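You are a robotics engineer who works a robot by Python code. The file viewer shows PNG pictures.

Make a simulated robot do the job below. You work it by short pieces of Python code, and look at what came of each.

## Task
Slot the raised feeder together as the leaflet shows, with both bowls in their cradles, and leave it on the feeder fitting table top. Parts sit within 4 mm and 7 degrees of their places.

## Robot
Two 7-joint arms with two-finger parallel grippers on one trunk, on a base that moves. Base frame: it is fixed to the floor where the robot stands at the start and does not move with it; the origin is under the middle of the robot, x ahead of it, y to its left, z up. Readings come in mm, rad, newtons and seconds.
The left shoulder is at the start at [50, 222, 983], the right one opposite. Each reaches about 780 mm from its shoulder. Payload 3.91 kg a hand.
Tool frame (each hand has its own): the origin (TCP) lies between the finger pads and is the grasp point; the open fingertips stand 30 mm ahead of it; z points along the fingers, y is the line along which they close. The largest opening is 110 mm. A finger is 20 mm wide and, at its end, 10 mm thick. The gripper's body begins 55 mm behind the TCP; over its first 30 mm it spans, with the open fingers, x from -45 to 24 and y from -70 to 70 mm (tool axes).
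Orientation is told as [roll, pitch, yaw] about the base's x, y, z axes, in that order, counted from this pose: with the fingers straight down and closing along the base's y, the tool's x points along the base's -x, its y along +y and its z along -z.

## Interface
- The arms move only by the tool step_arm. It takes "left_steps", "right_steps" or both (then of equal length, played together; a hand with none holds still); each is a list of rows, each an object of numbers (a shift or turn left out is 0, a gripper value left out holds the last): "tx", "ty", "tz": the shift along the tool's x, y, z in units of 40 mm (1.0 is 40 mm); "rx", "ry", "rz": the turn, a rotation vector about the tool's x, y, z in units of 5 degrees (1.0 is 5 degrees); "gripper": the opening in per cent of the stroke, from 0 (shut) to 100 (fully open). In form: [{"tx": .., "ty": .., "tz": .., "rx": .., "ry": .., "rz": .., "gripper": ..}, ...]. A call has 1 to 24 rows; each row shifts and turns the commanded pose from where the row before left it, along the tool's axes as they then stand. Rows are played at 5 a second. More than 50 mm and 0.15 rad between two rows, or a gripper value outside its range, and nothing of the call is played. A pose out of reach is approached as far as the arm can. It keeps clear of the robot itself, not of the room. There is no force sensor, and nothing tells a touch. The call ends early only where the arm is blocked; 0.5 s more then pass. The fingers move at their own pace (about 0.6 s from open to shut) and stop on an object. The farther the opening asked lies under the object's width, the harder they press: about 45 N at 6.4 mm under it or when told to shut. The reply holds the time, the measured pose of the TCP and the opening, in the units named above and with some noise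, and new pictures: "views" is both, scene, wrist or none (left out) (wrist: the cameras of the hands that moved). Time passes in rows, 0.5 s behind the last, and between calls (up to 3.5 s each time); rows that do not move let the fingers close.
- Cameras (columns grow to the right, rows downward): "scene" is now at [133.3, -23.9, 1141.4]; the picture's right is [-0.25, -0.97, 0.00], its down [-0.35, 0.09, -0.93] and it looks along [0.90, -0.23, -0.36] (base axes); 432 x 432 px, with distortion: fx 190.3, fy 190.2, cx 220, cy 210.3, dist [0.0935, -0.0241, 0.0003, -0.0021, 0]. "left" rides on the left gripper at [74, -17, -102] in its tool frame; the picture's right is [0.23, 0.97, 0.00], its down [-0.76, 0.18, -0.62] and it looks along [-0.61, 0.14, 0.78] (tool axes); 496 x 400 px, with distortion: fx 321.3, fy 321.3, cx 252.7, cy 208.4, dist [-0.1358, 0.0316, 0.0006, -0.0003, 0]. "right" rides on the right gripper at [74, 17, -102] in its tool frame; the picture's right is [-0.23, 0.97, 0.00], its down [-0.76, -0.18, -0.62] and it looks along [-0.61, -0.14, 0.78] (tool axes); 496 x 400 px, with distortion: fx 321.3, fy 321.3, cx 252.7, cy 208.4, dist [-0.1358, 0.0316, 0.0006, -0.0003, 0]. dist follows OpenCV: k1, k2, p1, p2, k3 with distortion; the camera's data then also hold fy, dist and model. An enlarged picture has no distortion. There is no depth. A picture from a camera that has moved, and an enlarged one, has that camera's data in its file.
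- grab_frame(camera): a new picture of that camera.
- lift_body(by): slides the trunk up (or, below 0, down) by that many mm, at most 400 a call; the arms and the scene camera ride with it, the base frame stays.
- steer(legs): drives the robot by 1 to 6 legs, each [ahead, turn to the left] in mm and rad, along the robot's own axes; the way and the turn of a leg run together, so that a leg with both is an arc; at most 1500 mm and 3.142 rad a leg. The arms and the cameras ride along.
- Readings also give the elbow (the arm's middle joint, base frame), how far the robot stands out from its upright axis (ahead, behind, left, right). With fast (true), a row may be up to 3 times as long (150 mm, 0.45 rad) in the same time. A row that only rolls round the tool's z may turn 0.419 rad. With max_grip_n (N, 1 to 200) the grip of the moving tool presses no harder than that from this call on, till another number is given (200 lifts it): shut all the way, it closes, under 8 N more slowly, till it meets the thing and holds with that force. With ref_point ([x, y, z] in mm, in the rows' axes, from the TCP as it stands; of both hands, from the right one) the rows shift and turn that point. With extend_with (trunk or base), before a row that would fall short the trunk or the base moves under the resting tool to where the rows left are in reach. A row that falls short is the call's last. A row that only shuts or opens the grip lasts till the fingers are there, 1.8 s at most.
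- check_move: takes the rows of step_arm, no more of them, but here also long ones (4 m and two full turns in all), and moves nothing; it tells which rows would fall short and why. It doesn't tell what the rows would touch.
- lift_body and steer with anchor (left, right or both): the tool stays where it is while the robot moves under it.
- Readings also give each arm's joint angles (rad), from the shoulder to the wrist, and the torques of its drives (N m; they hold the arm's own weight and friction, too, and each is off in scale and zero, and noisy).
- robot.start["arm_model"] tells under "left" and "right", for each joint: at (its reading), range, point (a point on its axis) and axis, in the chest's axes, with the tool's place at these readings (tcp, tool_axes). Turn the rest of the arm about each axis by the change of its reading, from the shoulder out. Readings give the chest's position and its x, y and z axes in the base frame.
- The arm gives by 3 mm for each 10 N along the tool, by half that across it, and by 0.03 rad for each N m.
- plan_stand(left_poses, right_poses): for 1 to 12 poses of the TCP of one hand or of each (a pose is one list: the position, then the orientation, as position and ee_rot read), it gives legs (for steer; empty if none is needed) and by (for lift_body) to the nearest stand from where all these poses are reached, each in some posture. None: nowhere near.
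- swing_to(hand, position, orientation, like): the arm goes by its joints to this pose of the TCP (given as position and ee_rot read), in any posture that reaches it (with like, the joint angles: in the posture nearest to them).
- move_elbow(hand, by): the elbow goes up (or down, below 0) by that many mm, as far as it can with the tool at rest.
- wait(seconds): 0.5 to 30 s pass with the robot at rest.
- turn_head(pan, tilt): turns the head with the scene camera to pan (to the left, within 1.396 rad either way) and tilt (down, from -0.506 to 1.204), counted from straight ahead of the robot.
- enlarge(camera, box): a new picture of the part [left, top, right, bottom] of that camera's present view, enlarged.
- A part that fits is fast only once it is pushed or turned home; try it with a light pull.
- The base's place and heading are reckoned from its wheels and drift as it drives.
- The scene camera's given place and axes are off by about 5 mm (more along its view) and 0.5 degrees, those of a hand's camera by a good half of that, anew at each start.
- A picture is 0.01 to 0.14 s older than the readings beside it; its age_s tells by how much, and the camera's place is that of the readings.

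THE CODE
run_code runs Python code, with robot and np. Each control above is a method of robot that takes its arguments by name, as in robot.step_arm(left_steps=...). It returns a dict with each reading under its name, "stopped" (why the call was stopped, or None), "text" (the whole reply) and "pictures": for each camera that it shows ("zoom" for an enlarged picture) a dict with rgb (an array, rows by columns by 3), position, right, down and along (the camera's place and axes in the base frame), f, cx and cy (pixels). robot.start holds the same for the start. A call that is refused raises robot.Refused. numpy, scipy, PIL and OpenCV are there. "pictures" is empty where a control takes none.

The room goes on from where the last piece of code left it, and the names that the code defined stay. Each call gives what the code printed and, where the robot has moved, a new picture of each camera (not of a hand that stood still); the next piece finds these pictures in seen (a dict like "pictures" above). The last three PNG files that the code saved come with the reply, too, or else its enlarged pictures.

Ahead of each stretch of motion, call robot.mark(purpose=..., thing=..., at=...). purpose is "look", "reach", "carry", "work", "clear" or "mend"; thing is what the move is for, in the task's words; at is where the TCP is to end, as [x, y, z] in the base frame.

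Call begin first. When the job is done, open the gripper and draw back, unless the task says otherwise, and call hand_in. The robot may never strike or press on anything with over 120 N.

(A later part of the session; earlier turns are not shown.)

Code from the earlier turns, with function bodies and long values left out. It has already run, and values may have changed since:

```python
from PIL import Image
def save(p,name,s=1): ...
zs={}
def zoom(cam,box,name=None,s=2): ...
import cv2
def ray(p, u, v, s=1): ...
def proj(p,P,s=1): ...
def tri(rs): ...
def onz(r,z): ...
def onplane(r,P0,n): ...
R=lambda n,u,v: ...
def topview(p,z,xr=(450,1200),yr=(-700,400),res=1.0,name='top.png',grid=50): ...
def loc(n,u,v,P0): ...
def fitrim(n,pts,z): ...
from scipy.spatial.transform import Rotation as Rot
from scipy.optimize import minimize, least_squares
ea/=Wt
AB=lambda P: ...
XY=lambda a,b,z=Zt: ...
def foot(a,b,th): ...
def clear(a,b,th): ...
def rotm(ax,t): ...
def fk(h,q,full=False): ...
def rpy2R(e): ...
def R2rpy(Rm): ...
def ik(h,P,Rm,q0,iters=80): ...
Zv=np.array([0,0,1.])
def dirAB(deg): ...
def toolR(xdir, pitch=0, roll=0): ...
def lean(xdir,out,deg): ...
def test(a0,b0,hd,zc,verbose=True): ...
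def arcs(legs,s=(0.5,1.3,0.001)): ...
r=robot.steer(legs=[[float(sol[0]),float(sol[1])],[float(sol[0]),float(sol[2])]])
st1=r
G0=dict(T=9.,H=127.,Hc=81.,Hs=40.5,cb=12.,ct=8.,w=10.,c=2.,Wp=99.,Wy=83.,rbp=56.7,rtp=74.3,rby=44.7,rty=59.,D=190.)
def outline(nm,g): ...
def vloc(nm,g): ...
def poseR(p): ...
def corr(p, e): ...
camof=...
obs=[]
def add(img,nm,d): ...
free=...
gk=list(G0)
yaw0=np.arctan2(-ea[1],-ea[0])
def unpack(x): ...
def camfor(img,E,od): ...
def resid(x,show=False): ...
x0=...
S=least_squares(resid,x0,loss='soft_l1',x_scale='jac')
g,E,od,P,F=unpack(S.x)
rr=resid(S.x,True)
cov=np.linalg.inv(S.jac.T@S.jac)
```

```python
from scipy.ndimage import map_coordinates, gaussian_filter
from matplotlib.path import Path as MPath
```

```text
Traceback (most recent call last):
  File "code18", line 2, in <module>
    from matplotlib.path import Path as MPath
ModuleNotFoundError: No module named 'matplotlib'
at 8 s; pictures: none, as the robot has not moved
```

```python
def inpoly(Q,poly):
    x,y=Q[:,0,None],Q[:,1,None]; a=poly; b=np.roll(poly,-1,0)
    c=((a[:,1]>y)!=(b[:,1]>y))&(x<(b[:,0]-a[:,0])*(y-a[:,1])/(b[:,1]-a[:,1]+1e-12)+a[:,0])
    return c.sum(1)%2==1
_outline0=outline
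def outline(nm,g):
    o=_outline0(nm,g)
    if nm!='spine': 
        return [(n,s,g['H']-g['ctv'] if n[:4]=='high' else h) for n,s,h in o]
    out=[]
    for n,s,h in o:
        if n in('botR','lowR','highR','eoR'): s+=g['dS']
        if n in('botL','lowL','highL','eoL'): s-=g['dS']
        if n=='eoR': s-=g['dct']
        if n=='eoL': s+=g['dct']
        if n[:4]=='high': h=g['H']-g['ctv']-g['dct']
        out.append((n,s,h))
    return out
def varr(nm,g):
    o=np.array([(s,h) for n,s,h in outline(nm,g)]); N=len(o)
    return np.vstack([np.c_[o[:,0],np.full(N,-g['T']/2),o[:,1]],np.c_[o[:,0],np.full(N,g['T']/2),o[:,1]]]),o
HUE=dict(pink=(145,175),yel=(20,31),spine=(78,100))
def maskof(rgb,nm):
    h=cv2.cvtColor(rgb,cv2.COLOR_RGB2HSV); lo,hi=HUE[nm]
    return (h[...,0]>=lo)&(h[...,0]<=hi)&(h[...,1]>(135 if nm=='yel' else 60))&(h[...,2]>15)
def occl(cam,Pw,bodies,g):
    hid=np.zeros(len(Pw),bool)
    for nm,(t,Rm) in bodies.items():
        _,o=varr(nm,g); c=Rm.T@(cam-t); Q=(Pw-t)@Rm; d=Q-c; L=np.linalg.norm(d,axis=1)
        for y in np.linspace(-1,1,7)*g['T']/2*0.96:
            lam=(y-c[1])/(d[:,1]+1e-12); ok=(lam>0)&(lam<1-1.5/L); X=c+lam[:,None]*d
            hid|=ok&inpoly(X[:,[0,2]],o)
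    return hid
def edgemeas(p,nm,bodies,g,rng=5,step=6,crease=True,thr=3.0):
    t,Rm=bodies[nm]; V,o=varr(nm,g); N=len(o); W=t+V@Rm.T; cl=Rm.T@(p['position']-t)
    dv=np.roll(o,-1,0)-o; area=(o[:,0]*np.roll(o,-1,0)[:,1]-o[:,1]*np.roll(o,-1,0)[:,0]).sum(); nn=np.c_[dv[:,1],-dv[:,0]]*np.sign(area)
    fs=((cl[[0,2]]-o)*nn).sum(1)>0; ff=cl[1]<-g['T']/2; fb=cl[1]>g['T']/2
    ed=[]
    for i in range(N):
        j=(i+1)%N
        ed+=[(i,j,ff,fs[i]),(N+i,N+j,fb,fs[i]),(i,N+i,fs[i],fs[i-1])]
    img=gaussian_filter(p['rgb'].astype(float),(0.7,0.7,0)); mk=maskof(p['rgb'],nm).astype(float); Hh,Ww=mk.shape; out=[]
    for i,j,f1,f2 in ed:
        if not(f1 or f2): continue
        sil=f1!=f2
        if not sil and not crease: continue
        Lm=np.linalg.norm(W[i]-W[j]); fr=(np.arange(max(2,int(Lm*2)))+.5)/max(2,int(Lm*2)); Pw=W[i]+fr[:,None]*(W[j]-W[i])
        ok=(Pw-p['position'])@p['along']>25
        if ok.sum()<2: continue
        fr=fr[ok];Pw=Pw[ok]; uv=proj(p,Pw); sl=np.r_[0,np.cumsum(np.linalg.norm(np.diff(uv,axis=0),axis=1))]
        if sl[-1]<7: continue
        idx=np.unique(np.searchsorted(sl,np.arange(3.5,sl[-1]-3,step))); idx=idx[(idx>0)&(idx<len(uv)-1)]
        idx=idx[(uv[idx,0]>rng+3)&(uv[idx,0]<Ww-rng-4)&(uv[idx,1]>rng+3)&(uv[idx,1]<Hh-rng-4)]
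        if not len(idx): continue
        idx=idx[~occl(p['position'],Pw[idx],bodies,g)]
        for k in idx:
            tg=uv[k+1]-uv[k-1]; tg/=np.linalg.norm(tg); n=np.array([-tg[1],tg[0]]); s=np.arange(-rng-1,rng+1.01,.5)
            pr=0
            for a in(-1.5,0,1.5):
                q=uv[k]+a*tg+s[:,None]*n; pr=pr+np.stack([map_coordinates(img[...,c],[q[:,1],q[:,0]],order=1,mode='nearest') for c in range(3)],1)/3
            gr=np.linalg.norm(pr[2:]-pr[:-2],axis=1); ss=s[1:-1]; m=np.argmax(gr*np.exp(-(ss/(1.2*rng))**2))
            while 0<m<len(gr)-1 and max(gr[m-1],gr[m+1])>gr[m]: m+=1 if gr[m+1]>gr[m-1] else -1
            if m in(0,len(gr)-1) or gr[m]<thr: continue
            d=ss[m]+.5*.5*(gr[m-1]-gr[m+1])/(gr[m-1]-2*gr[m]+gr[m+1]-1e-9); q=uv[k]+d*n
            a,b=[map_coordinates(mk,[[q[1]+e*n[1]],[q[0]+e*n[0]]],order=0,mode='nearest')[0] for e in(-2.5,2.5)]
            if (sil and not(a or b)) or (not sil and not(a and b)): continue
            out.append((i,j,fr[k],q[0],q[1],n[0],n[1],1. if sil else .6))
    return np.array(out).reshape(-1,8)
def edgeres(p,M,V,t,Rm):
    if not len(M): return np.zeros(0)
    i=M[:,0].astype(int);j=M[:,1].astype(int); Pw=t+(V[i]+M[:,2,None]*(V[j]-V[i]))@Rm.T
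    return ((proj(p,Pw)-M[:,3:5])*M[:,5:7]).sum(1)*M[:,7]
def overlay(p,bodies,g,name,s=2,Ms=None,col=(255,0,0)):
    im=np.array(Image.fromarray(p['rgb']).resize((p['rgb'].shape[1]*s,p['rgb'].shape[0]*s),Image.LANCZOS))
    for nm,(t,Rm) in bodies.items():
        V,o=varr(nm,g);N=len(o);W=t+V@Rm.T
        for i in range(N):
            for a,b in((i,(i+1)%N),(N+i,N+(i+1)%N),(i,N+i)):
                n=max(2,int(np.linalg.norm(W[a]-W[b])*1.0)); Q=W[a]+np.linspace(0,1,n)[:,None]*(W[b]-W[a]); Q=Q[(Q-p['position'])@p['along']>25]
                if not len(Q): continue
                for u,v in proj(p,Q[~occl(p['position'],Q,bodies,g)],s):
                    if 0<=u<im.shape[1]-1 and 0<=v<im.shape[0]-1: im[int(round(v)),int(round(u))]=col
    if Ms is not None:
        for M in Ms:
            for u,v in (M[:,3:5]+.5)*s-.5: cv2.circle(im,(int(round(u)),int(round(v))),1,(0,0,255),-1)
    Image.fromarray(im).save(name)
g.update(dS=2.,dct=0.,ctv=7.5); gk=list(g); ng=len(gk)
def unpack(x):
    g=dict(zip(gk,x[:ng])); x=x[ng:]; E=dict(scene=x[0:6],left=x[6:12],right=x[12:18]); od=x[18:21]
    return g,E,od,dict(pink=x[21:27],yel=x[27:33],spine=x[33:39])
x=np.r_[[g[k] for k in gk],E['scene'],E['left'],E['right'],od,P['pink'],P['yel'],P['spine']]
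def resid2(x):
    g,E,od,P=unpack(x); V={n:varr(n,g)[0] for n in P}; C={i:camfor(i,E,od) for i in camof}
    out=[edgeres(C[i],M,V[n],P[n][:3],poseR(P[n]))/.7 for (i,n),M in MM.items()]
    pr=list(E['scene']/np.r_[4,4,6,[.007]*3])+list(E['left']/np.r_[2.5,2.5,3.5,[.004]*3])+list(E['right']/np.r_[2.5,2.5,3.5,[.004]*3])+list(od/[15,15,.03])
    for n in P: pr+=[P[n][4]/.015,P[n][5]/.001,(P[n][2]-P['pink'][2])/.3]
    pr+=[(g['c']-2)/.5]
    return np.concatenate(out+[np.array(pr)*3])
for it,rng in enumerate((5,3,3)):
    g,E,od,P=unpack(x); B={n:(P[n][:3],poseR(P[n])) for n in P}
    MM={(i,n):edgemeas(camfor(i,E,od),n,B,g,rng) for i in camof for n in P}
    S=least_squares(resid2,x,loss='soft_l1',x_scale='jac',max_nfev=15); x=S.x; print(len(S.fun),np.median(abs(S.fun)))
g,E,od,P=unpack(x); B={n:(P[n][:3],poseR(P[n])) for n in P}
print({k:round(float(v),2) for k,v in g.items()})
for k in E: print(k,E[k][:3],np.degrees(E[k][3:]))
print(od[:2],np.degrees(od[2]))
for k in P: print(k,P[k][:3],np.degrees(P[k][3:]))
for i in('s2b.png','l2a.png','s2a.png'): overlay(camfor(i,E,od),B,g,'o_'+i)
```

```text
2573 0.218695493043838
2642 0.20384085659700313
2642 0.20385083202510326
{'T': 8.68, 'H': 123.82, 'Hc': 79.21, 'Hs': 39.55, 'cb': 11.86, 'ct': 7.86, 'w': 9.53, 'c': 1.91, 'Wp': 96.72, 'Wy': 81.26, 'rbp': 55.38, 'rtp': 73.24, 'rby': 43.67, 'rty': 57.91, 'D': 187.98, 'dS': 2.47, 'dct': -0.12, 'ctv': 8.02}
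scene [ 1.82  0.33 -0.45] [ 0.42  0.36 -0.11]
left [ 0.07 -1.83 -0.52] [ 0.01  0.02 -0.27]
right [2.35 1.62 5.33] [ 0.45 -0.22 -0.11]
[ 3.67 -3.74] -0.04947256863828393
pink [701.12  47.65 748.82] [-96.06  -0.07  -0.  ]
yel [ 678.62 -158.89  748.92] [-96.26  -0.24  -0.02]
spine [788.11  23.22 748.37] [-96.06  -0.08   0.  ]
at 8 s; pictures: o_s2b.png, o_l2a.png, o_s2a.png
```

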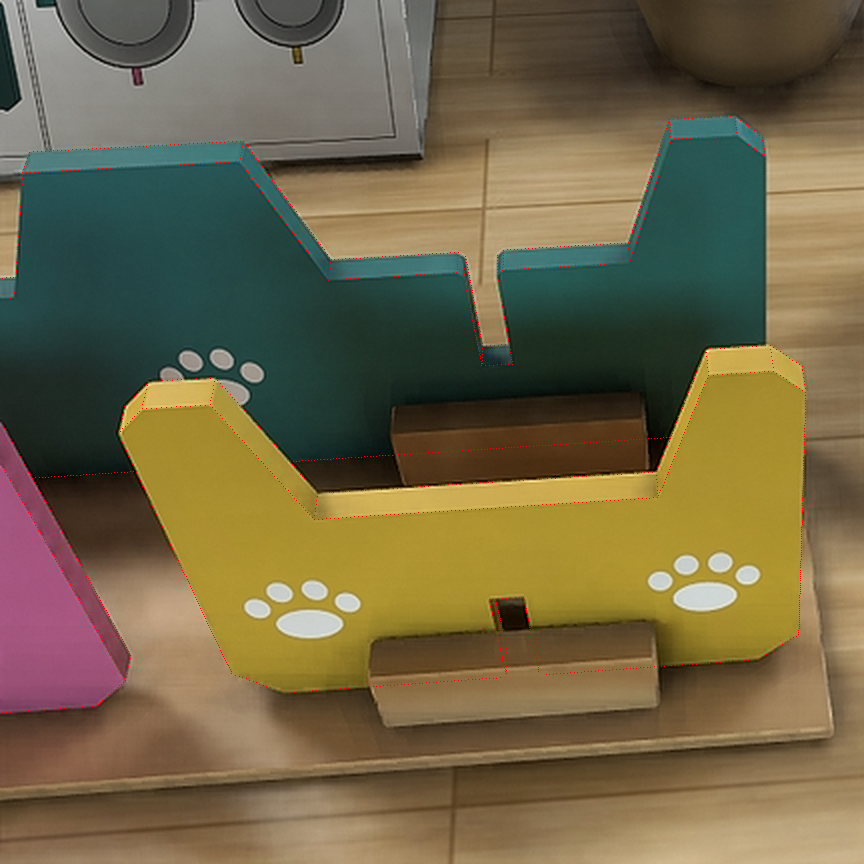

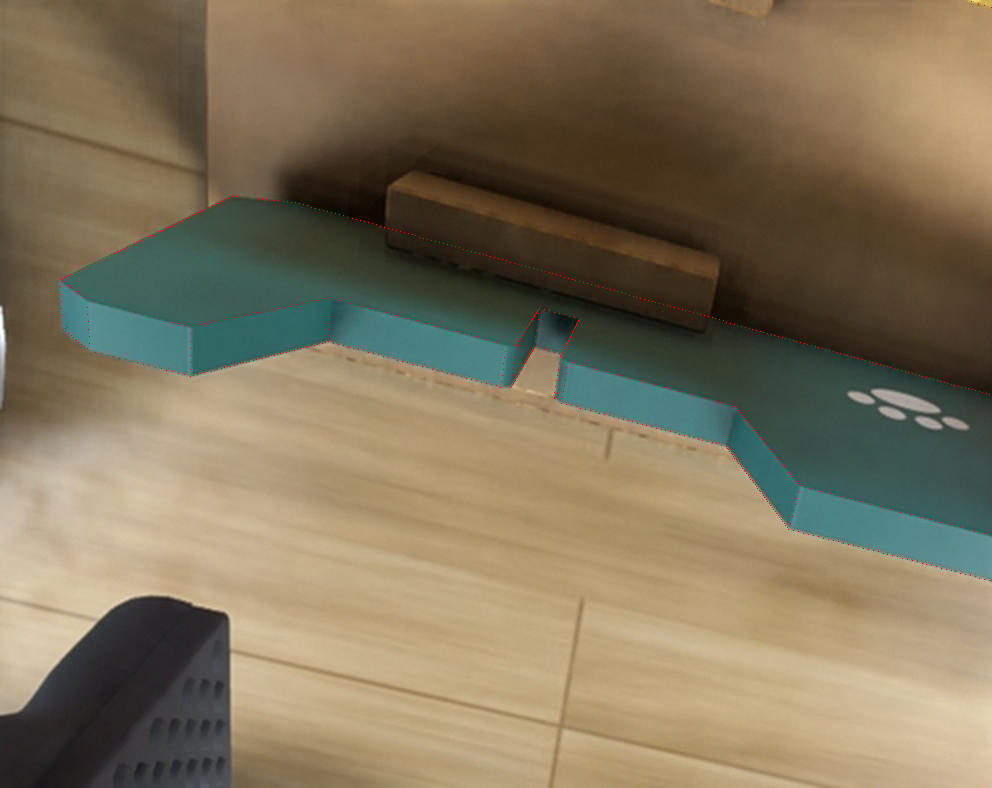

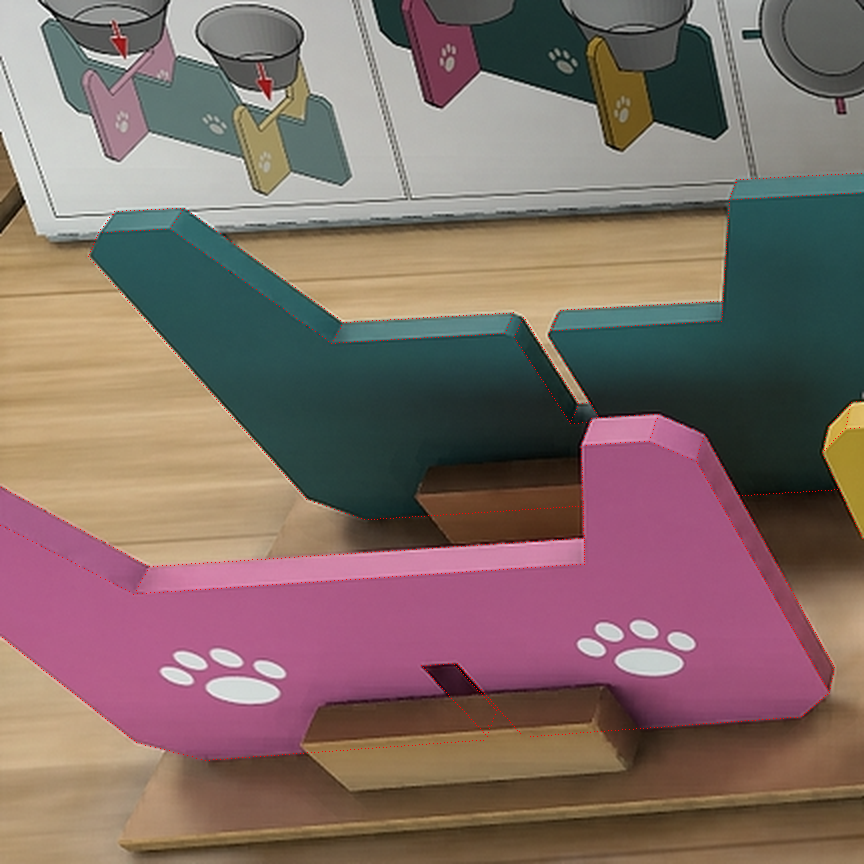

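```python
from scipy.spatial.transform import Slerp
from scipy.spatial import cKDTree
state=dict(st1)
def pose(h,s=None):
    s=s or state; return np.array(s[h+'_position'],float),rpy2R(s[h+'_ee_rot'])
def dense(start,wps,blend=40):
    # polyline through waypoints with rounded corners; returns dense poses and a cost-length
    Ps=[start[0]]+[np.array(w[0],float) for w in wps]; Rs=Rot.from_matrix(np.array([start[1]]+[w[1] for w in wps]))
    L=[max(np.linalg.norm(Ps[i+1]-Ps[i]),(Rs[i].inv()*Rs[i+1]).magnitude()*300,1e-3) for i in range(len(Ps)-1)]; c=np.r_[0,np.cumsum(L)]
    n=400; t=np.linspace(0,c[-1],n); w=np.minimum(blend,np.minimum(t,c[-1]-t)); Pd=np.zeros((n,3)); Q=np.zeros((n,4)); sl=Slerp(c,Rs); Ps=np.array(Ps); q0=None
    for k in np.linspace(-1,1,11):
        tt=np.clip(t+k*w,0,c[-1]); Pd+=np.stack([np.interp(tt,c,Ps[:,i]) for i in range(3)],1)/11
        q=sl(tt).as_quat(); q0=q if q0 is None else q0; Q+=q*np.sign((q*q0).sum(1))[:,None]
    return Pd,Rot.from_quat(Q),c[-1]
def path(start,wps,v=38,n=None,blend=40):
    Pd,Rd,L=dense(start,wps,blend)
    if n is None: n=max(1,int(np.ceil(L/v*1.25)))
    u=np.arange(1,n+1)/n; a=0.2
    f=np.where(u<a,u*u/(2*a),np.where(u>1-a,1-a-(1-u)**2/(2*a),u-a/2))/(1-a) if n>3 else u
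    x=f*(len(Pd)-1); sl=Slerp(np.arange(len(Pd)),Rd); x=np.clip(x,0,len(Pd)-1)
    return [(np.array([np.interp(k,np.arange(len(Pd)),Pd[:,i]) for i in range(3)]),sl(k).as_matrix()) for k in x]
def rows(start,ps,grip=None):
    out=[];P0,Ra=start
    for k,(P1,R1) in enumerate(ps):
        d=Ra.T@(P1-P0)/40; w=np.degrees(Rot.from_matrix(Ra.T@R1).as_rotvec())/5
        r=dict(tx=float(d[0]),ty=float(d[1]),tz=float(d[2]),rx=float(w[0]),ry=float(w[1]),rz=float(w[2]))
        if grip is not None:
            gv=grip.get(k) if isinstance(grip,dict) else (grip if k==0 else None)
            if gv is not None: r['gripper']=float(gv)
        out.append(r);P0,Ra=P1,R1
    return out
def boxpts(lo,hi,d=4):
    ax=[np.linspace(a,b,max(2,int((b-a)/d)+1)) for a,b in zip(lo,hi)]; G=np.stack(np.meshgrid(*ax,indexing='ij'),-1).reshape(-1,3)
    return G[((G==lo)|(G==hi)).any(1)]
def handpts(h,wd,fingers=True):
    o=wd/2; parts=[boxpts([-45,-70,-120],[26,70,-55],5),boxpts([-48,-48,-240],[48,48,-120],8)]
    sg=-1 if h=='left' else 1; cr=np.array([0.23*-sg,0.97,0]); ca=np.array([-.61,-.14*sg,.78]); cd=np.cross(ca,cr)
    parts.append(np.array([74,17*sg,-102])+boxpts([-24,-24,-26],[24,24,2],5)@np.array([cr,cd,ca]))
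    if fingers:
        for s in(-1,1): parts+=[boxpts([-10,o,5],[10,o+10,30],3)*[1,s,1],boxpts([-10,o,-55],[10,o+16,5],3)*[1,s,1]]
    return np.vstack(parts)
def panelpts(nm,g,d=3):
    V,o=varr(nm,g); X=np.stack(np.meshgrid(np.arange(o[:,0].min(),o[:,0].max(),d),np.arange(0.01,g['H'],d)),-1).reshape(-1,2); X=X[inpoly(X,o)]
    X=np.vstack([X]+[a+np.linspace(0,1,int(np.linalg.norm(b-a)/2)+2)[:,None]*(b-a) for a,b in zip(o,np.roll(o,-1,0))])
    return np.vstack([np.c_[X[:,0],np.full(len(X),y*g['T']/2),X[:,1]] for y in(-1,1)])
tf=lambda T,X: T[0]+X@T[1].T
def mind(A,Bp): return float(cKDTree(Bp).query(A)[0].min())
cmd={h:pose(h) for h in('left','right')}
def go(left=None,right=None,gl=None,gr=None,views='both',check=False,**kw):
    global state
    a={}; n=max(len(left or []),len(right or []))
    for h,ps,gp in(('left',left,gl),('right',right,gr)):
        if ps: ps=list(ps)+[ps[-1]]*(n-len(ps)); a[h+'_steps']=rows(cmd[h],ps,gp)
    if check:
        print(robot.check_move(**a)['text']); return
    r=robot.step_arm(**a,views=views,**kw); state=r
    for h,ps in(('left',left),('right',right)):
        if ps:
            cmd[h]=ps[-1]; m=pose(h); print(h,m[0],'err',m[0]-cmd[h][0],'rot err deg',np.degrees(Rot.from_matrix(m[1]@cmd[h][1].T).as_rotvec()),'w',r[h+'_width'],'q',r[h+'_joint angles'],'tq',r[h+'_joint torques'])
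    print('t',r['t'],'stopped',r['stopped'],'chest',r['chest position'])
    if r['stopped']: print(r['text'])
    return r
Ts=B['spine']; sdir=Ts[1][:,0].copy(); sdir[2]=0; sdir/=np.linalg.norm(sdir); tdir=np.cross(Zv,sdir)
Rg=toolR(-sdir,-38); Pg=Ts[0]+sdir*104+Zv*100
preR=(Pg+Zv*105+sdir*30,Rg)
Tp=B['pink']; RgL=toolR(sdir); waitL=(Tp[0]-25*sdir-25*tdir+Zv*285,RgL)
pr_=path(cmd['right'],[preR],n=22); pl_=path(cmd['left'],[waitL],n=18)
pl2=pl_+[pl_[-1]]*4
print([round(mind(tf(a,handpts('left',110)),tf(b,handpts('right',110)))) for a,b in zip(pl2,pr_)])
obst=np.vstack([tf(B[n],panelpts(n,g)) for n in B])
print([round(mind(tf(b,handpts('right',60)),obst)) for b in pr_])
print('at grasp: body',mind(tf((Pg,Rg),handpts('right',40,False)),obst),'to yellow',mind(tf((Pg,Rg),handpts('right',40)),tf(B['yel'],panelpts('yel',g))))
go(pl_,pr_,45,40,check=True)
```

```text
[174, 173, 172, 163, 150, 139, 132, 125, 112, 102, 95, 91, 91, 94, 96, 95, 90, 86, 85, 87, 89, 89]
[257, 251, 241, 228, 213, 198, 184, 172, 161, 151, 135, 121, 108, 100, 94, 95, 88, 74, 65, 60, 58, 57]
at grasp: body 20.241257850770243 to yellow 22.328433393252745
every row is in reach
at 8 s; pictures: scene
```

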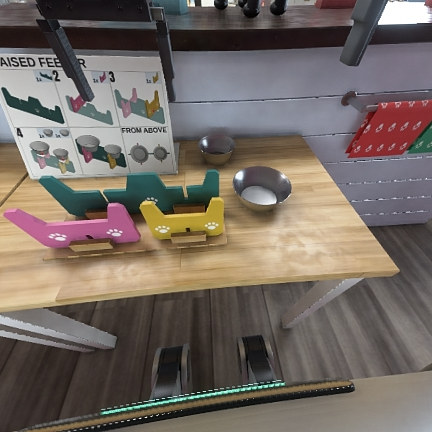

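```python
zs['s2d.png']=zoom('scene',[200,130,410,300]); camof2={'s2d.png':('scene',1)}
zs['r2b.png']=zoom('right',[245,75,425,250]); camof2['r2b.png']=('right',1)
zs['r2c.png']=robot.grab_frame(camera='right')['pictures']['right']; camof2['r2c.png']=('right',1)
robot.mark(purpose='reach',thing='green spine panel',at=[float(v) for v in Pg])
r=go(pl_,pr_,45,40)
```

```text
left [ 680.2   76.5 1032.2] err [ 1.3   1.35 -1.62] rot err deg [-0.37  0.27 -0.28] w 49.5 q [2.208, 1.077, -1.672, 1.939, 2.035, -1.883, 2.477] tq [7.92, -3.61, 5.02, -2.43, 0.06, 0.13, -0.01]
right [ 773.3 -111.2  952.2] err [-0.65 -1.17 -1.17] rot err deg [-0.06  0.1   0.11] w 43.3 q [2.0, 0.22, -1.946, 1.443, -0.719, 0.806, -0.653] tq [12.2, 0.76, 6.68, -1.97, 0.17, -0.57, -0.05]
t 12.2 stopped None chest [299.3, -160.5, 1033.0]
at 12 s; pictures: scene, right, left, 029_zoom.png, 030_zoom.png
```

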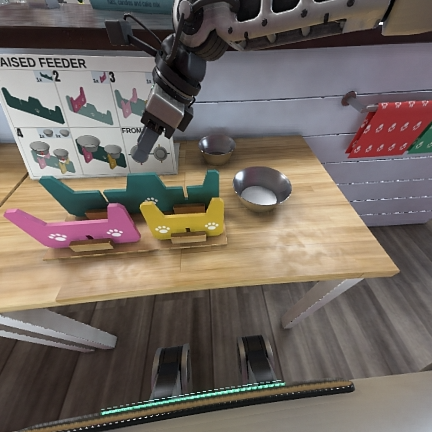

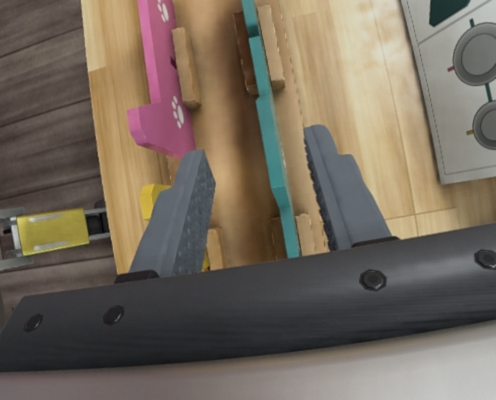

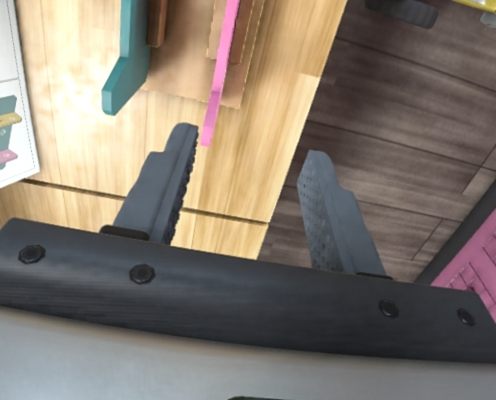

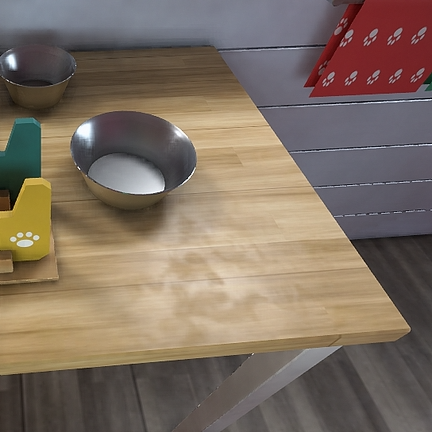

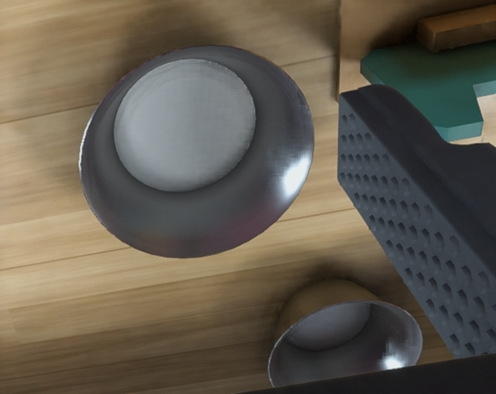

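```python
st2=r
def shot(cam,box,name,grp,saveit=False):
    z=robot.enlarge(camera=cam,box=box)['pictures']['zoom']; zs[name]=z; camof[name]=(cam,grp)
    if saveit: save(z,name,2)
    return z
shot('right',[110,0,330,175],'r3a.png',2); shot('right',[130,130,330,280],'r3b.png',2); shot('left',[85,0,275,155],'l3a.png',2)
def camfor(img,E,od,GE=None):
    c,s=camof[img] if img in camof else camof2[img]; e=E[c].copy()
    if GE is not None and (c,s) in GE: e=e+GE[(c,s)]
    p=corr(zs[img],e)
    if s==0:
        Rz=rotm(Zv,od[2]); p['position']=Rz@p['position']+np.r_[od[:2],0]
        for k in('right','down','along'): p[k]=Rz@p[k]
    return p
GE={}
def bundle(rngs=(7,4,3),extra=None):
    global x,g,E,od,P,B,GE,MM,S
    grp=sorted(set(camof.values())); n0=ng+39
    xx=np.r_[x[:n0],np.concatenate([GE.get(k,np.zeros(6)) for k in grp])]
    def un(xx): return (*unpack(xx[:n0]),{k:xx[n0+6*i:n0+6*i+6] for i,k in enumerate(grp)})
    def res(xx):
        g,E,od,P,GE=un(xx); V={n:varr(n,g)[0] for n in P}; C={i:camfor(i,E,od,GE) for i in camof}
        out=[edgeres(C[i],M,V[n],P[n][:3],poseR(P[n]))/.7 for (i,n),M in MM.items()]
        pr=list(E['scene']/np.r_[4,4,6,[.007]*3])+list(E['left']/np.r_[2.,2.,3.,[.004]*3])+list(E['right']/np.r_[2.,2.,3.,[.004]*3])+list(od/[15,15,.03])
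        for n in P: pr+=[P[n][4]/.015,P[n][5]/.001,(P[n][2]-P['pink'][2])/.3]
        for k in grp: pr+=list(GE[k]/np.r_[[.6]*3,[.002]*3])
        pr+=[(g['c']-2)/.5]
        if extra: pr+=extra(g,E,P)
        o=np.concatenate(out); o=np.sign(o)*np.sqrt(2*(np.sqrt(1+o*o)-1))
        return np.r_[o,pr]
    for rng in rngs:
        g,E,od,P,GE=un(xx); B={n:(P[n][:3],poseR(P[n])) for n in P}
        MM={(i,n):edgemeas(camfor(i,E,od,GE),n,B,g,rng) for i in camof for n in P}; MM={k:v for k,v in MM.items() if len(v)}
        S=least_squares(res,xx,x_scale='jac',max_nfev=10); xx=S.x; print(len(S.fun),np.median(abs(S.fun)))
    g,E,od,P,GE=un(xx); x=xx[:n0]; B={n:(P[n][:3],poseR(P[n])) for n in P}
    print({k:round(float(v),2) for k,v in g.items()})
    for k in E: print(k,E[k][:3],np.degrees(E[k][3:]))
    for k in GE: print(k,GE[k][:3],np.degrees(GE[k][3:]))
    print(od[:2],np.degrees(od[2]))
    for k in P: print(k,P[k][:3],np.degrees(P[k][3:]))
    sd=np.sqrt(np.diag(np.linalg.pinv(S.jac.T@S.jac))); print('sd D',sd[gk.index('D')],'spine',sd[ng+33:ng+36])
for i in('r3a.png','l3a.png'): overlay(camfor(i,E,od),B,g,'o_'+i)
```

```text
at 12 s; pictures: o_r3a.png, o_l3a.png
```

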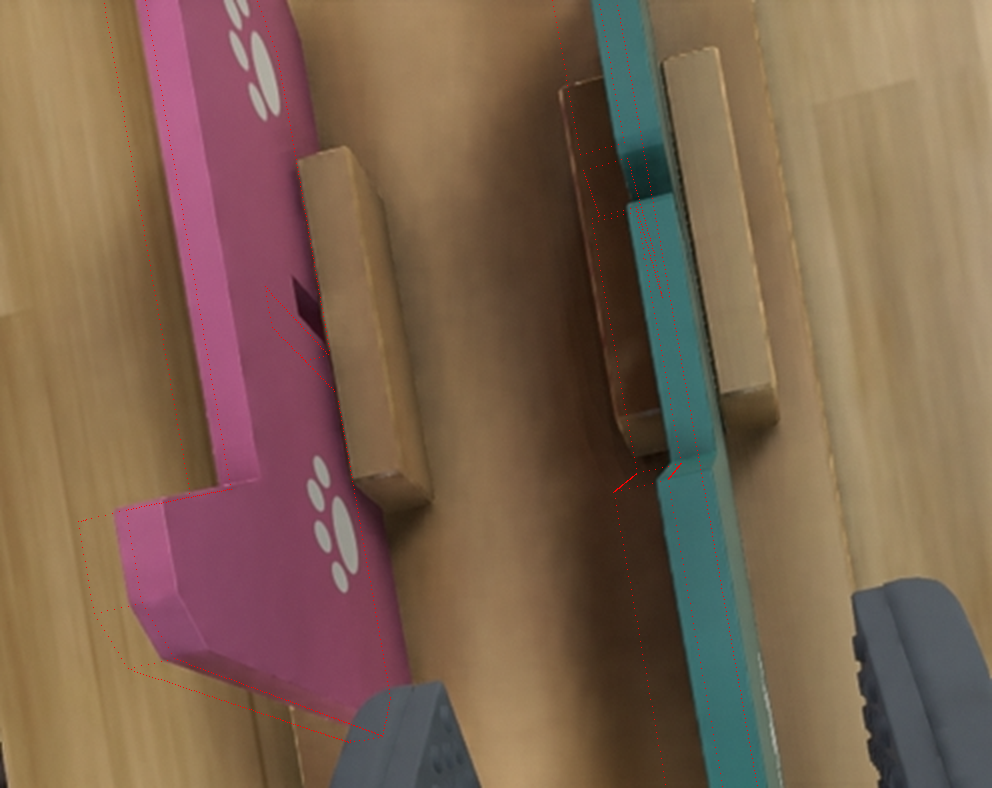

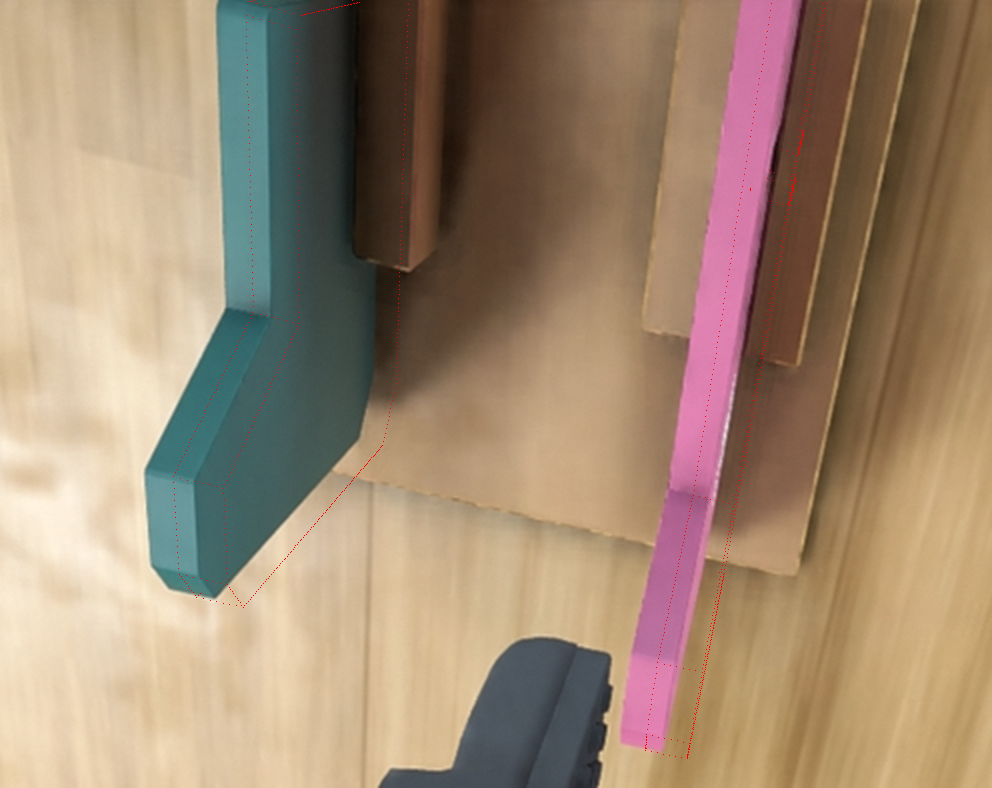

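```python
obs=[o for o in obs if o[0] not in('r3a.png','l3a.png')]
add('r3a.png','pink',{'eiR.F':(114,510),'eiR.B':(162,499),'eoR.F':(130,606),'eoR.B':(178,596),'highR.F':(162,659),'highR.B':(209,650),'stL.B':(292,275),'stR.B':(297,314)})
add('r3a.png','spine',{'humpL.F':(658,480),'humpL.B':(714,469),'psoR.F':(627,205),'psoR.B':(673,195)})
add('l3a.png','spine',{'pcrL.B':(228,309),'pcrL.F':(271,317),'eiL.B':(145,469),'eiL.F':(195,478),'eoL.B':(152,566),'eoL.F':(199,574),'highL.F':(215,598),'lowL.F':(361,437)})
add('l3a.png','pink',{'crL.B':(671,490),'crL.F':(713,498),'eiL.B':(631,653),'eiL.F':(679,661),'highL.B':(620,743),'highL.F':(664,751)})
def seed():
    global x,g,E,od,P,B
    xf=x.copy()
    def res(v):
        xx=xf.copy(); xx[:ng]*=v[0]; xx[ng:]=v[1:]; g,E,od,P=unpack(xx); V={n:vloc(n,g) for n in P}; C={i:camfor(i,E,od) for i in camof}; out=[]
        for img,nm,k,u,w in obs: out+=list((proj(C[img],P[nm][:3]+poseR(P[nm])@V[nm][k],2)[0]-[u,w])/2)
        pr=list(E['scene']/np.r_[4,4,6,[.007]*3])+list(E['left']/np.r_[2.,2.,3.,[.004]*3])+list(E['right']/np.r_[2.,2.,3.,[.004]*3])+list(od/[15,15,.03])
        for n in P: pr+=[P[n][4]/.015,P[n][5]/.001,(P[n][2]-P['pink'][2])/.3]
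        return np.r_[out,pr]
    s=least_squares(res,np.r_[1,x[ng:]],x_scale='jac',max_nfev=20); x=np.r_[xf[:ng]*s.x[0],s.x[1:]]; print('seed',s.x[0],np.sqrt((s.fun**2).mean()))
seed(); bundle()
for i in('r3a.png','l3a.png'): overlay(camfor(i,E,od,GE),B,g,'o_'+i)
```

```text
seed 1.0148247203109182 0.7194830147676687
3137 0.20226342033059552
3319 0.17890926737100799
3385 0.17826317428495841
{'T': 8.8, 'H': 125.26, 'Hc': 80.14, 'Hs': 40.05, 'cb': 12.02, 'ct': 7.79, 'w': 9.69, 'c': 1.88, 'Wp': 98.22, 'Wy': 82.3, 'rbp': 56.37, 'rtp': 74.32, 'rby': 44.25, 'rty': 58.64, 'D': 190.64, 'dS': 2.42, 'dct': 0.08, 'ctv': 8.03}
scene [ 1.95  2.37 -1.23] [0.61 0.39 0.11]
left [0.53 0.93 0.32] [-0.09 -0.06 -0.01]
right [-1.1   0.62  6.23] [ 0.17 -0.06  0.02]
('left', 0) [0.22 0.21 0.5 ] [-0.02  0.05 -0.06]
('left', 1) [-0.53 -0.38 -0.05] [ 0.03 -0.08  0.08]
('left', 2) [ 0.36  0.25 -0.44] [-0.03  0.02 -0.02]
('right', 0) [-0.4   0.06 -0.54] [-0.05 -0.06 -0.06]
('right', 1) [0.46 0.43 0.3 ] [ 0.04 -0.01  0.03]
('right', 2) [-0.15 -0.44  0.48] [0.06 0.05 0.03]
('scene', 0) [0.01 0.14 0.  ] [ 0.04  0.04 -0.01]
('scene', 1) [ 0.04 -0.09 -0.01] [ 0.01 -0.01  0.01]
[-0.66 -1.79] -0.015936795474108225
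pink [705.13  50.62 744.4 ] [-96.39  -0.02  -0.  ]
yel [ 681.64 -158.79  744.32] [-96.41   0.     0.03]
spine [793.11  25.44 744.35] [-96.46  -0.03  -0.03]
sd D 0.4171850220722691 spine [0.67 0.76 1.62]
at 12 s; pictures: o_r3a.png, o_l3a.png
```

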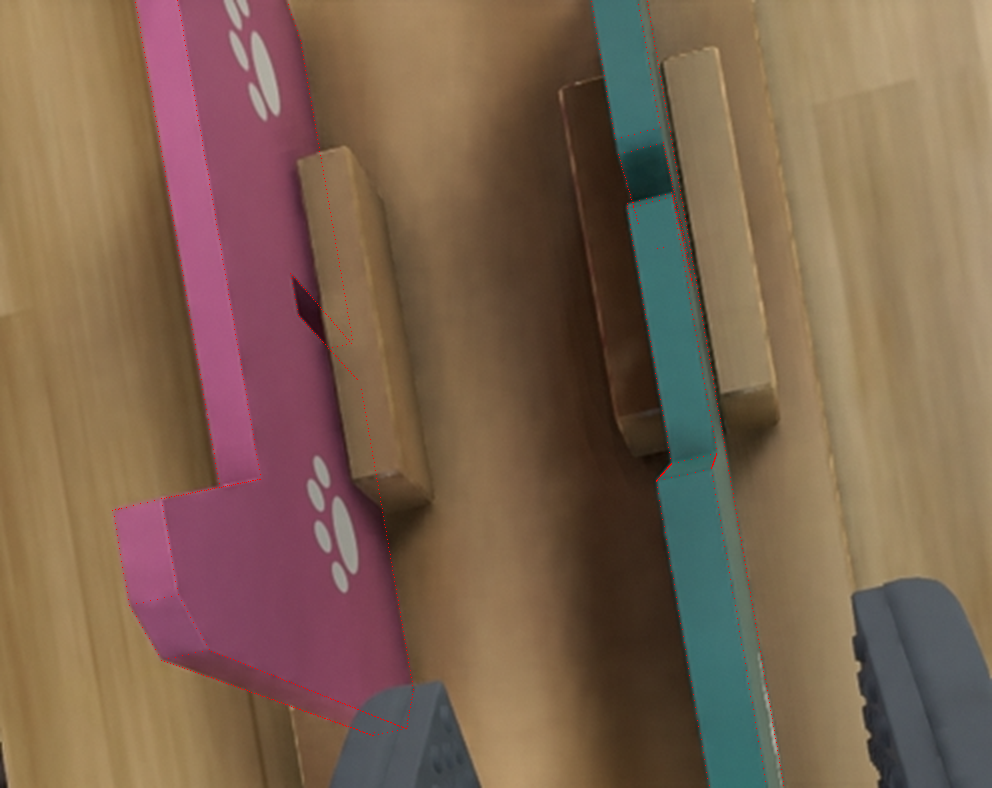

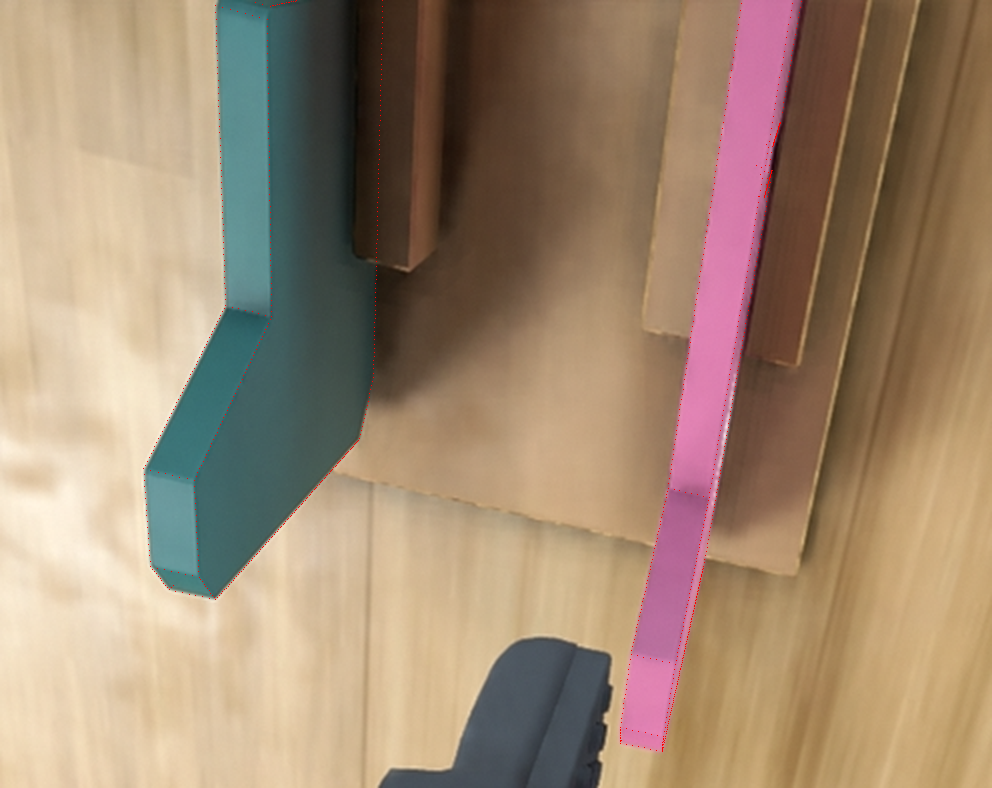

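```python
camof2['e.png']=('scene',0); camof2['s2c.png']=('scene',1)
CF=lambda i: camfor(i,E,od,GE)
def snap(p,uv,n,rng=4):
    img=gaussian_filter(p['rgb'].astype(float),(0.7,0.7,0)); s=np.arange(-rng,rng+.01,.25); q=uv+s[:,None]*n
    pr=np.stack([map_coordinates(img[...,c],[q[:,1],q[:,0]],order=1,mode='nearest') for c in range(3)],1); gr=np.linalg.norm(pr[4:]-pr[:-4],axis=1); m=np.argmax(gr); return q[m+2],gr[m]
rim={'big':{'s2c.png':[(337,450),(380,366),(450,329),(535,317),(650,338),(750,404),(801,492),(770,569),(690,614),(600,623),(490,604),(400,556),(352,502)],
            'r2b.png':[(2*u,2*v) for u,v in [(79,165),(95,110),(140,64),(205,45),(270,60),(306,100),(314,140),(296,195),(250,240),(185,258),(125,244),(90,205)]],
            'e.png':[(391,412),(560,336),(816,445),(640,519),(470,487),(750,505),(720,362),(440,358)]},
     'small':{'s2c.png':[(66,152),(100,102),(215,72),(320,98),(360,152),(325,205),(215,228),(110,208)],
            'r2b.png':[(2*u,2*v) for u,v in [(268,366),(280,332),(315,308),(365,301),(405,312),(422,345)]],
            'e.png':[(93,243),(220,196),(364,243),(200,289),(130,278),(330,276),(310,208)]}}
bowl={}
for nm,d in rim.items():
    def res(v):
        return np.concatenate([[np.linalg.norm(onz(ray(CF(i),a,b,2),v[2])[:2]-v[:2])-v[3] for a,b in pts] for i,pts in d.items()])
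    s=least_squares(res,[785,-364,790,79] if nm=='big' else [1019,-282,790,63],loss='soft_l1'); bowl[nm]=s.x; print(nm,s.x,s.fun.round(1))
# inner floor of the big bowl
d={'s2c.png':[(403,545),(440,493),(515,472),(610,490),(670,545),(684,590)],'r2b.png':[(2*u,2*v) for u,v in [(114,130),(135,80),(190,58),(240,78),(256,118),(235,168),(175,191),(128,170)]]}
s=least_squares(lambda v:np.concatenate([[np.linalg.norm(onz(ray(CF(i),a,b,2),v[2])[:2]-v[:2])-v[3] for a,b in pts] for i,pts in d.items()]),[785,-364,742,50]); print('floor',s.x,s.fun.round(1))
for nm,pts in dict(rackR=[('d.png',735,706),('h.png',58,406),('s2b.png',834,727),('r2a.png',241,145)],rackL=[('c.png',69,683),('g.png',907,394),('s2a.png',121,843),('l2b.png',905,99),('l3a.png',799,575)],
                   seam=[('d.png',393,754),('h.png',403,364),('s2b.png',455,770)],seamX=[('s2b.png',485,207),('l2a.png',559,724)]).items():
    print(nm,tri([ray(CF(i),u,v,2) for i,u,v in pts]))
zoom('scene',[205,225,245,265],'k1.png'); zoom('scene',[360,235,410,285],'k2.png'); zoom('scene',[190,125,245,180],'k3.png')
for k in('k1.png','k2.png','k3.png'): camof2[k]=('scene',1)
print(zs['k1.png']['position'],zs['s2b.png']['position'])
```

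```text
big [ 776.92 -370.64  794.63   78.74] [ 0.5 -0.2 -0.1 -0.2 -1.4 -3.7  0.1  0.5  0.2 -1.2 -1.3 -0.9  0.   0.3 -0.1  0.4 -0.2  0.3  0.3  0.2 -0.6  0.4  0.2  0.8 -0.6  0.4  0.5  0.2  0.
  0.7  0.1  0.7 -0.6]
small [ 996.65 -288.25  793.88   62.98] [ 0.2 -0.3  0.3 -0.5  0.2  1.4 -1.7  0.1 -0.4  3.2  2.7 -1.1 -0.5  0.7  0.2  0.1  0.4 -2.4  1.5 -1.  -1.3]
floor [ 777.12 -370.38  739.77   52.5 ] [-0.6  0.1 -0.2  0.5 -0.8  0.  -0.3  1.2 -0.2 -0.5  0.1  1.1 -0.2 -0.2]
rackR (array([ 642.59, -245.08,  742.42]), [0.06, 0.7, 0.57, 0.32])
rackL (array([686.42, 152.84, 743.26]), [0.12, 0.35, 0.5, 0.6, 0.68])
seam (array([ 652.5 , -135.63,  738.66]), [0.82, 0.65, 0.21])
seamX (array([ 896.56, -163.97,  740.18]), [0.07, 0.07])
[ 416.9 -178.7 1146. ] [ 416.4 -178.8 1145.4]
at 12 s; pictures: k1.png, k2.png, k3.png
```

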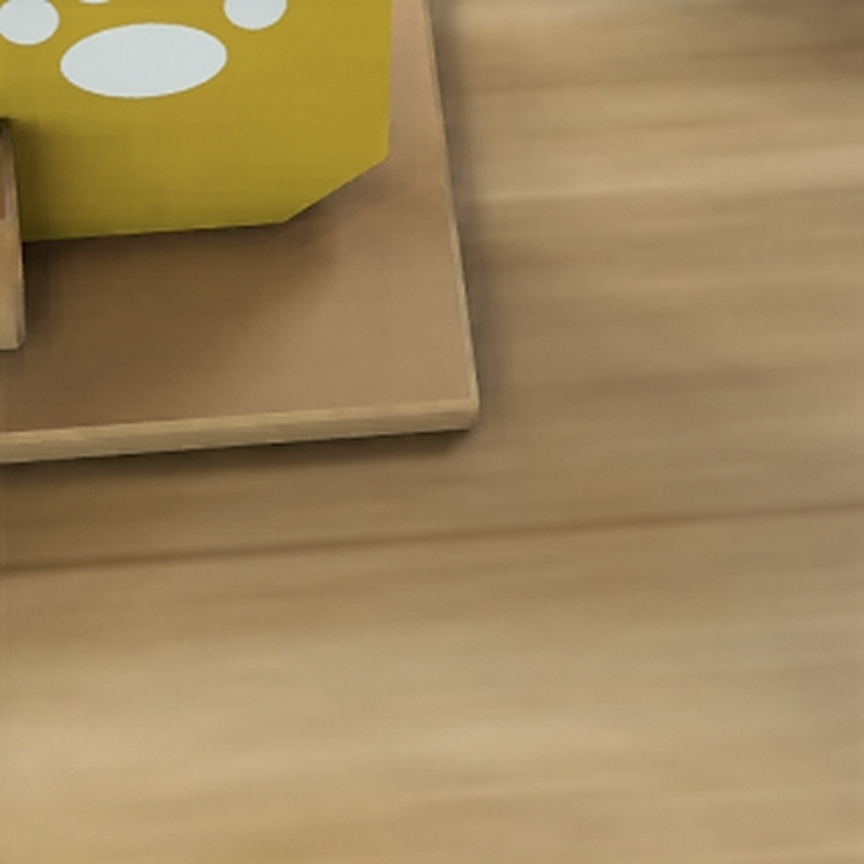

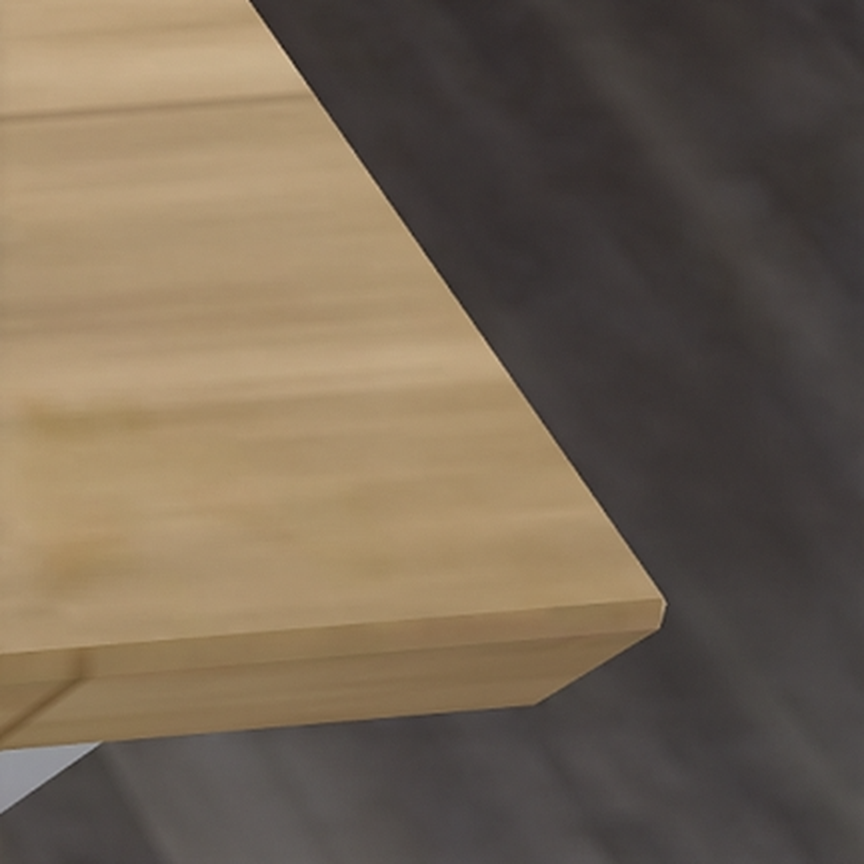

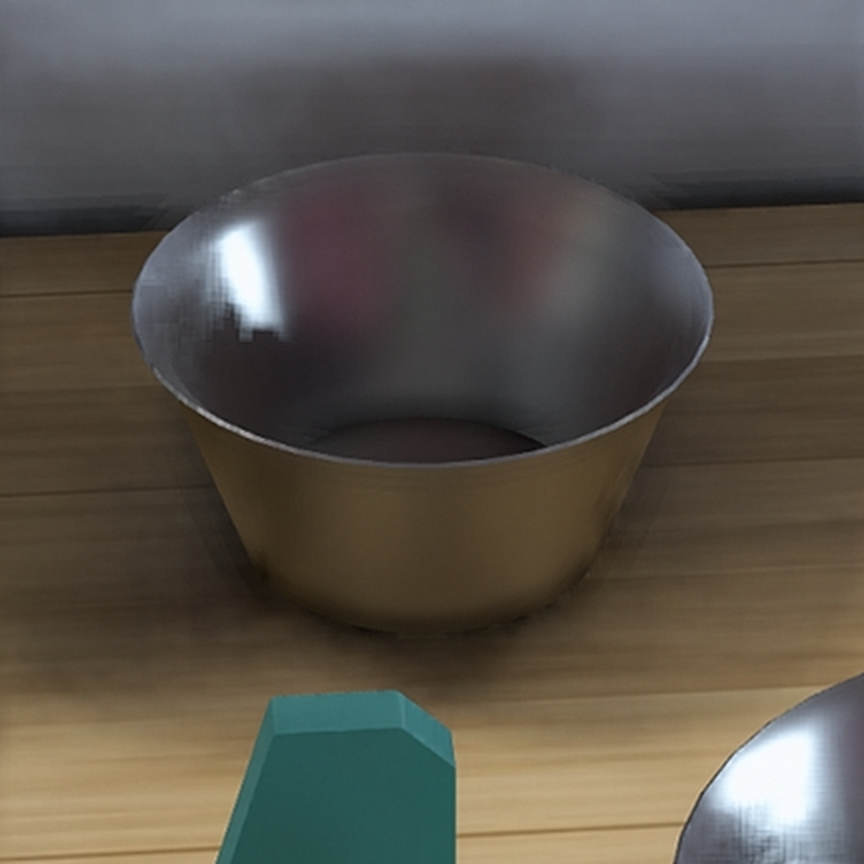

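```python
Zt=738.5
c1=onz(ray(CF('k2.png'),663,599,2),Zt); c2=onz(ray(CF('k2.png'),0,653,2),Zt); c3=onz(ray(CF('k2.png'),250,0,2),Zt); c4=onz(ray(CF('s2d.png'),0,362,1),Zt)
print(c1,c2,c3,c4)
ea=-rotm(Zv,np.radians(-96.42))[:,0]; eb=np.array([ea[1],-ea[0],0]); cR=c1
XY=lambda a,b,z=Zt: np.r_[(cR+a*ea+b*eb)[:2],z]
print(AB(c2),AB(c3),AB(c4))
bowlB=AB(bowl['big']); bowlS=AB(bowl['small']); rackR=AB(np.array([642.6,-245.1])); print(bowlB,bowlS,rackR)
for th in range(22,50,4):
    best=max(((min(clear(a,b,np.radians(th))),a,b) for a in range(200,300,2) for b in range(70,120,2)))
    print(th,best,np.array(clear(best[1],best[2],np.radians(th))))
```

```text
[ 515.04 -590.84  738.5 ] [ 525.08 -504.68  738.5 ] [ 603.92 -601.3   738.5 ] [ 563.81 -168.95  738.5 ]
[86.74  0.35] [-0.46 89.49] [424.7    1.29]
[248.1  235.62] [354.55 444.76] [357.84  88.1 ]
22 (np.float64(8.208798397888046), 294, 100) [ 8.21 10.85  9.01]
26 (np.float64(12.62072632374364), 290, 102) [13.02 12.62 13.29]
30 (np.float64(12.465213550947382), 280, 100) [14.26 12.47 24.34]
34 (np.float64(12.988527506551478), 270, 96) [13.93 12.99 28.48]
38 (np.float64(13.557195426111107), 258, 92) [13.99 13.56 34.89]
42 (np.float64(13.951252360142107), 246, 88) [14.43 13.95 41.59]
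46 (np.float64(14.357211406346678), 234, 88) [16.07 14.36 48.62]
at 12 s; pictures: none, as the robot has not moved
```

```python
Ts=B['spine']; sdir=-ea.copy(); tdir=eb.copy()
Rg=toolR(-sdir,-38); Pg=Ts[0]+sdir*104+Zv*100
def sync(*hs):
    for h in hs: cmd[h]=pose(h)
sync('right')
ps=path(cmd['right'],[(Pg+Zv*45+sdir*12,Rg),(Pg,Rg)],v=22,blend=20)
print(len(ps))
robot.mark(purpose='reach',thing='green spine panel',at=[float(v) for v in Pg])
r=go(right=ps)
```

```text
7
right [781.9 -77.2 844.3] err [ 0.42  0.71 -0.05] rot err deg [-0.06  0.1   0.06] w 43.3 q [1.792, 0.086, -2.025, 1.349, -0.82, 0.632, -0.668] tq [12.91, 0.51, 6.41, -1.2, 0.14, -0.61, 0.01]
t 14.0 stopped None chest [299.3, -160.4, 1033.0]
at 14 s; pictures: scene, right
```

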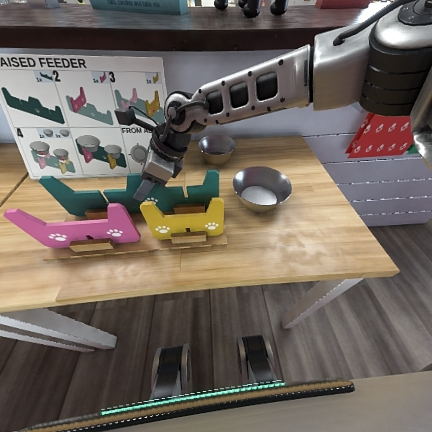

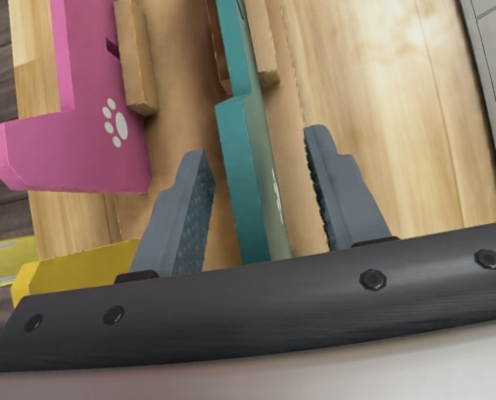

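```python
st3=r
shot('right',[150,0,400,270],'r4a.png',3); shot('right',[0,0,200,200],'r4b.png',3)
overlay(CF('r4a.png'),B,g,'o_r4a0.png')
bundle((7,4,3))
overlay(CF('r4a.png'),B,g,'o_r4a.png')
Tm=pose('right'); print('TCP in spine frame',B['spine'][1].T@(Tm[0]-B['spine'][0])); print(B['spine'][1].T@Tm[1])
```

```text
3275 0.19937275447996985
3719 0.1893307929216814
3777 0.18547247608595607
{'T': 8.82, 'H': 124.9, 'Hc': 79.88, 'Hs': 39.92, 'cb': 12.02, 'ct': 7.7, 'w': 9.68, 'c': 1.86, 'Wp': 98.03, 'Wy': 82.15, 'rbp': 56.29, 'rtp': 74.15, 'rby': 44.17, 'rty': 58.53, 'D': 190.3, 'dS': 2.39, 'dct': 0.13, 'ctv': 7.96}
scene [ 1.66  2.48 -1.06] [0.59 0.39 0.11]
left [0.68 0.71 0.33] [-0.06 -0.04  0.01]
right [-0.4   0.38  6.26] [ 0.21 -0.08  0.02]
('left', 0) [0.17 0.18 0.35] [-0.02  0.03 -0.07]
('left', 1) [-0.5  -0.47 -0.01] [ 0.07 -0.09  0.07]
('left', 2) [ 0.39  0.35 -0.33] [-0.06  0.05  0.  ]
('right', 0) [-0.34  0.11 -0.48] [-0.07 -0.05 -0.05]
('right', 1) [0.33 0.39 0.38] [0.05 0.01 0.02]
('right', 2) [-1.36 -0.17  0.8 ] [0.01 0.01 0.04]
('right', 3) [ 1.32 -0.29 -0.45] [0.06 0.01 0.01]
('scene', 0) [-0.02  0.15  0.02] [ 0.04  0.05 -0.  ]
('scene', 1) [ 0.06 -0.09 -0.03] [ 0.   -0.02  0.01]
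[-0.28 -2.22] -0.001961647109345263
pink [704.41  50.47 744.94] [-96.4   -0.08  -0.01]
yel [ 680.98 -158.5   744.88] [-96.4   -0.06   0.03]
spine [792.21  25.4  744.89] [-96.46  -0.1   -0.03]
sd D 0.34251365419785185 spine [0.6  0.69 1.51]
TCP in spine frame [103.16   1.12  99.36]
[[-0.79 -0.   -0.62]
 [-0.    1.   -0.  ]
 [ 0.62  0.   -0.79]]
at 14 s; pictures: o_r4a0.png, o_r4a.png
```

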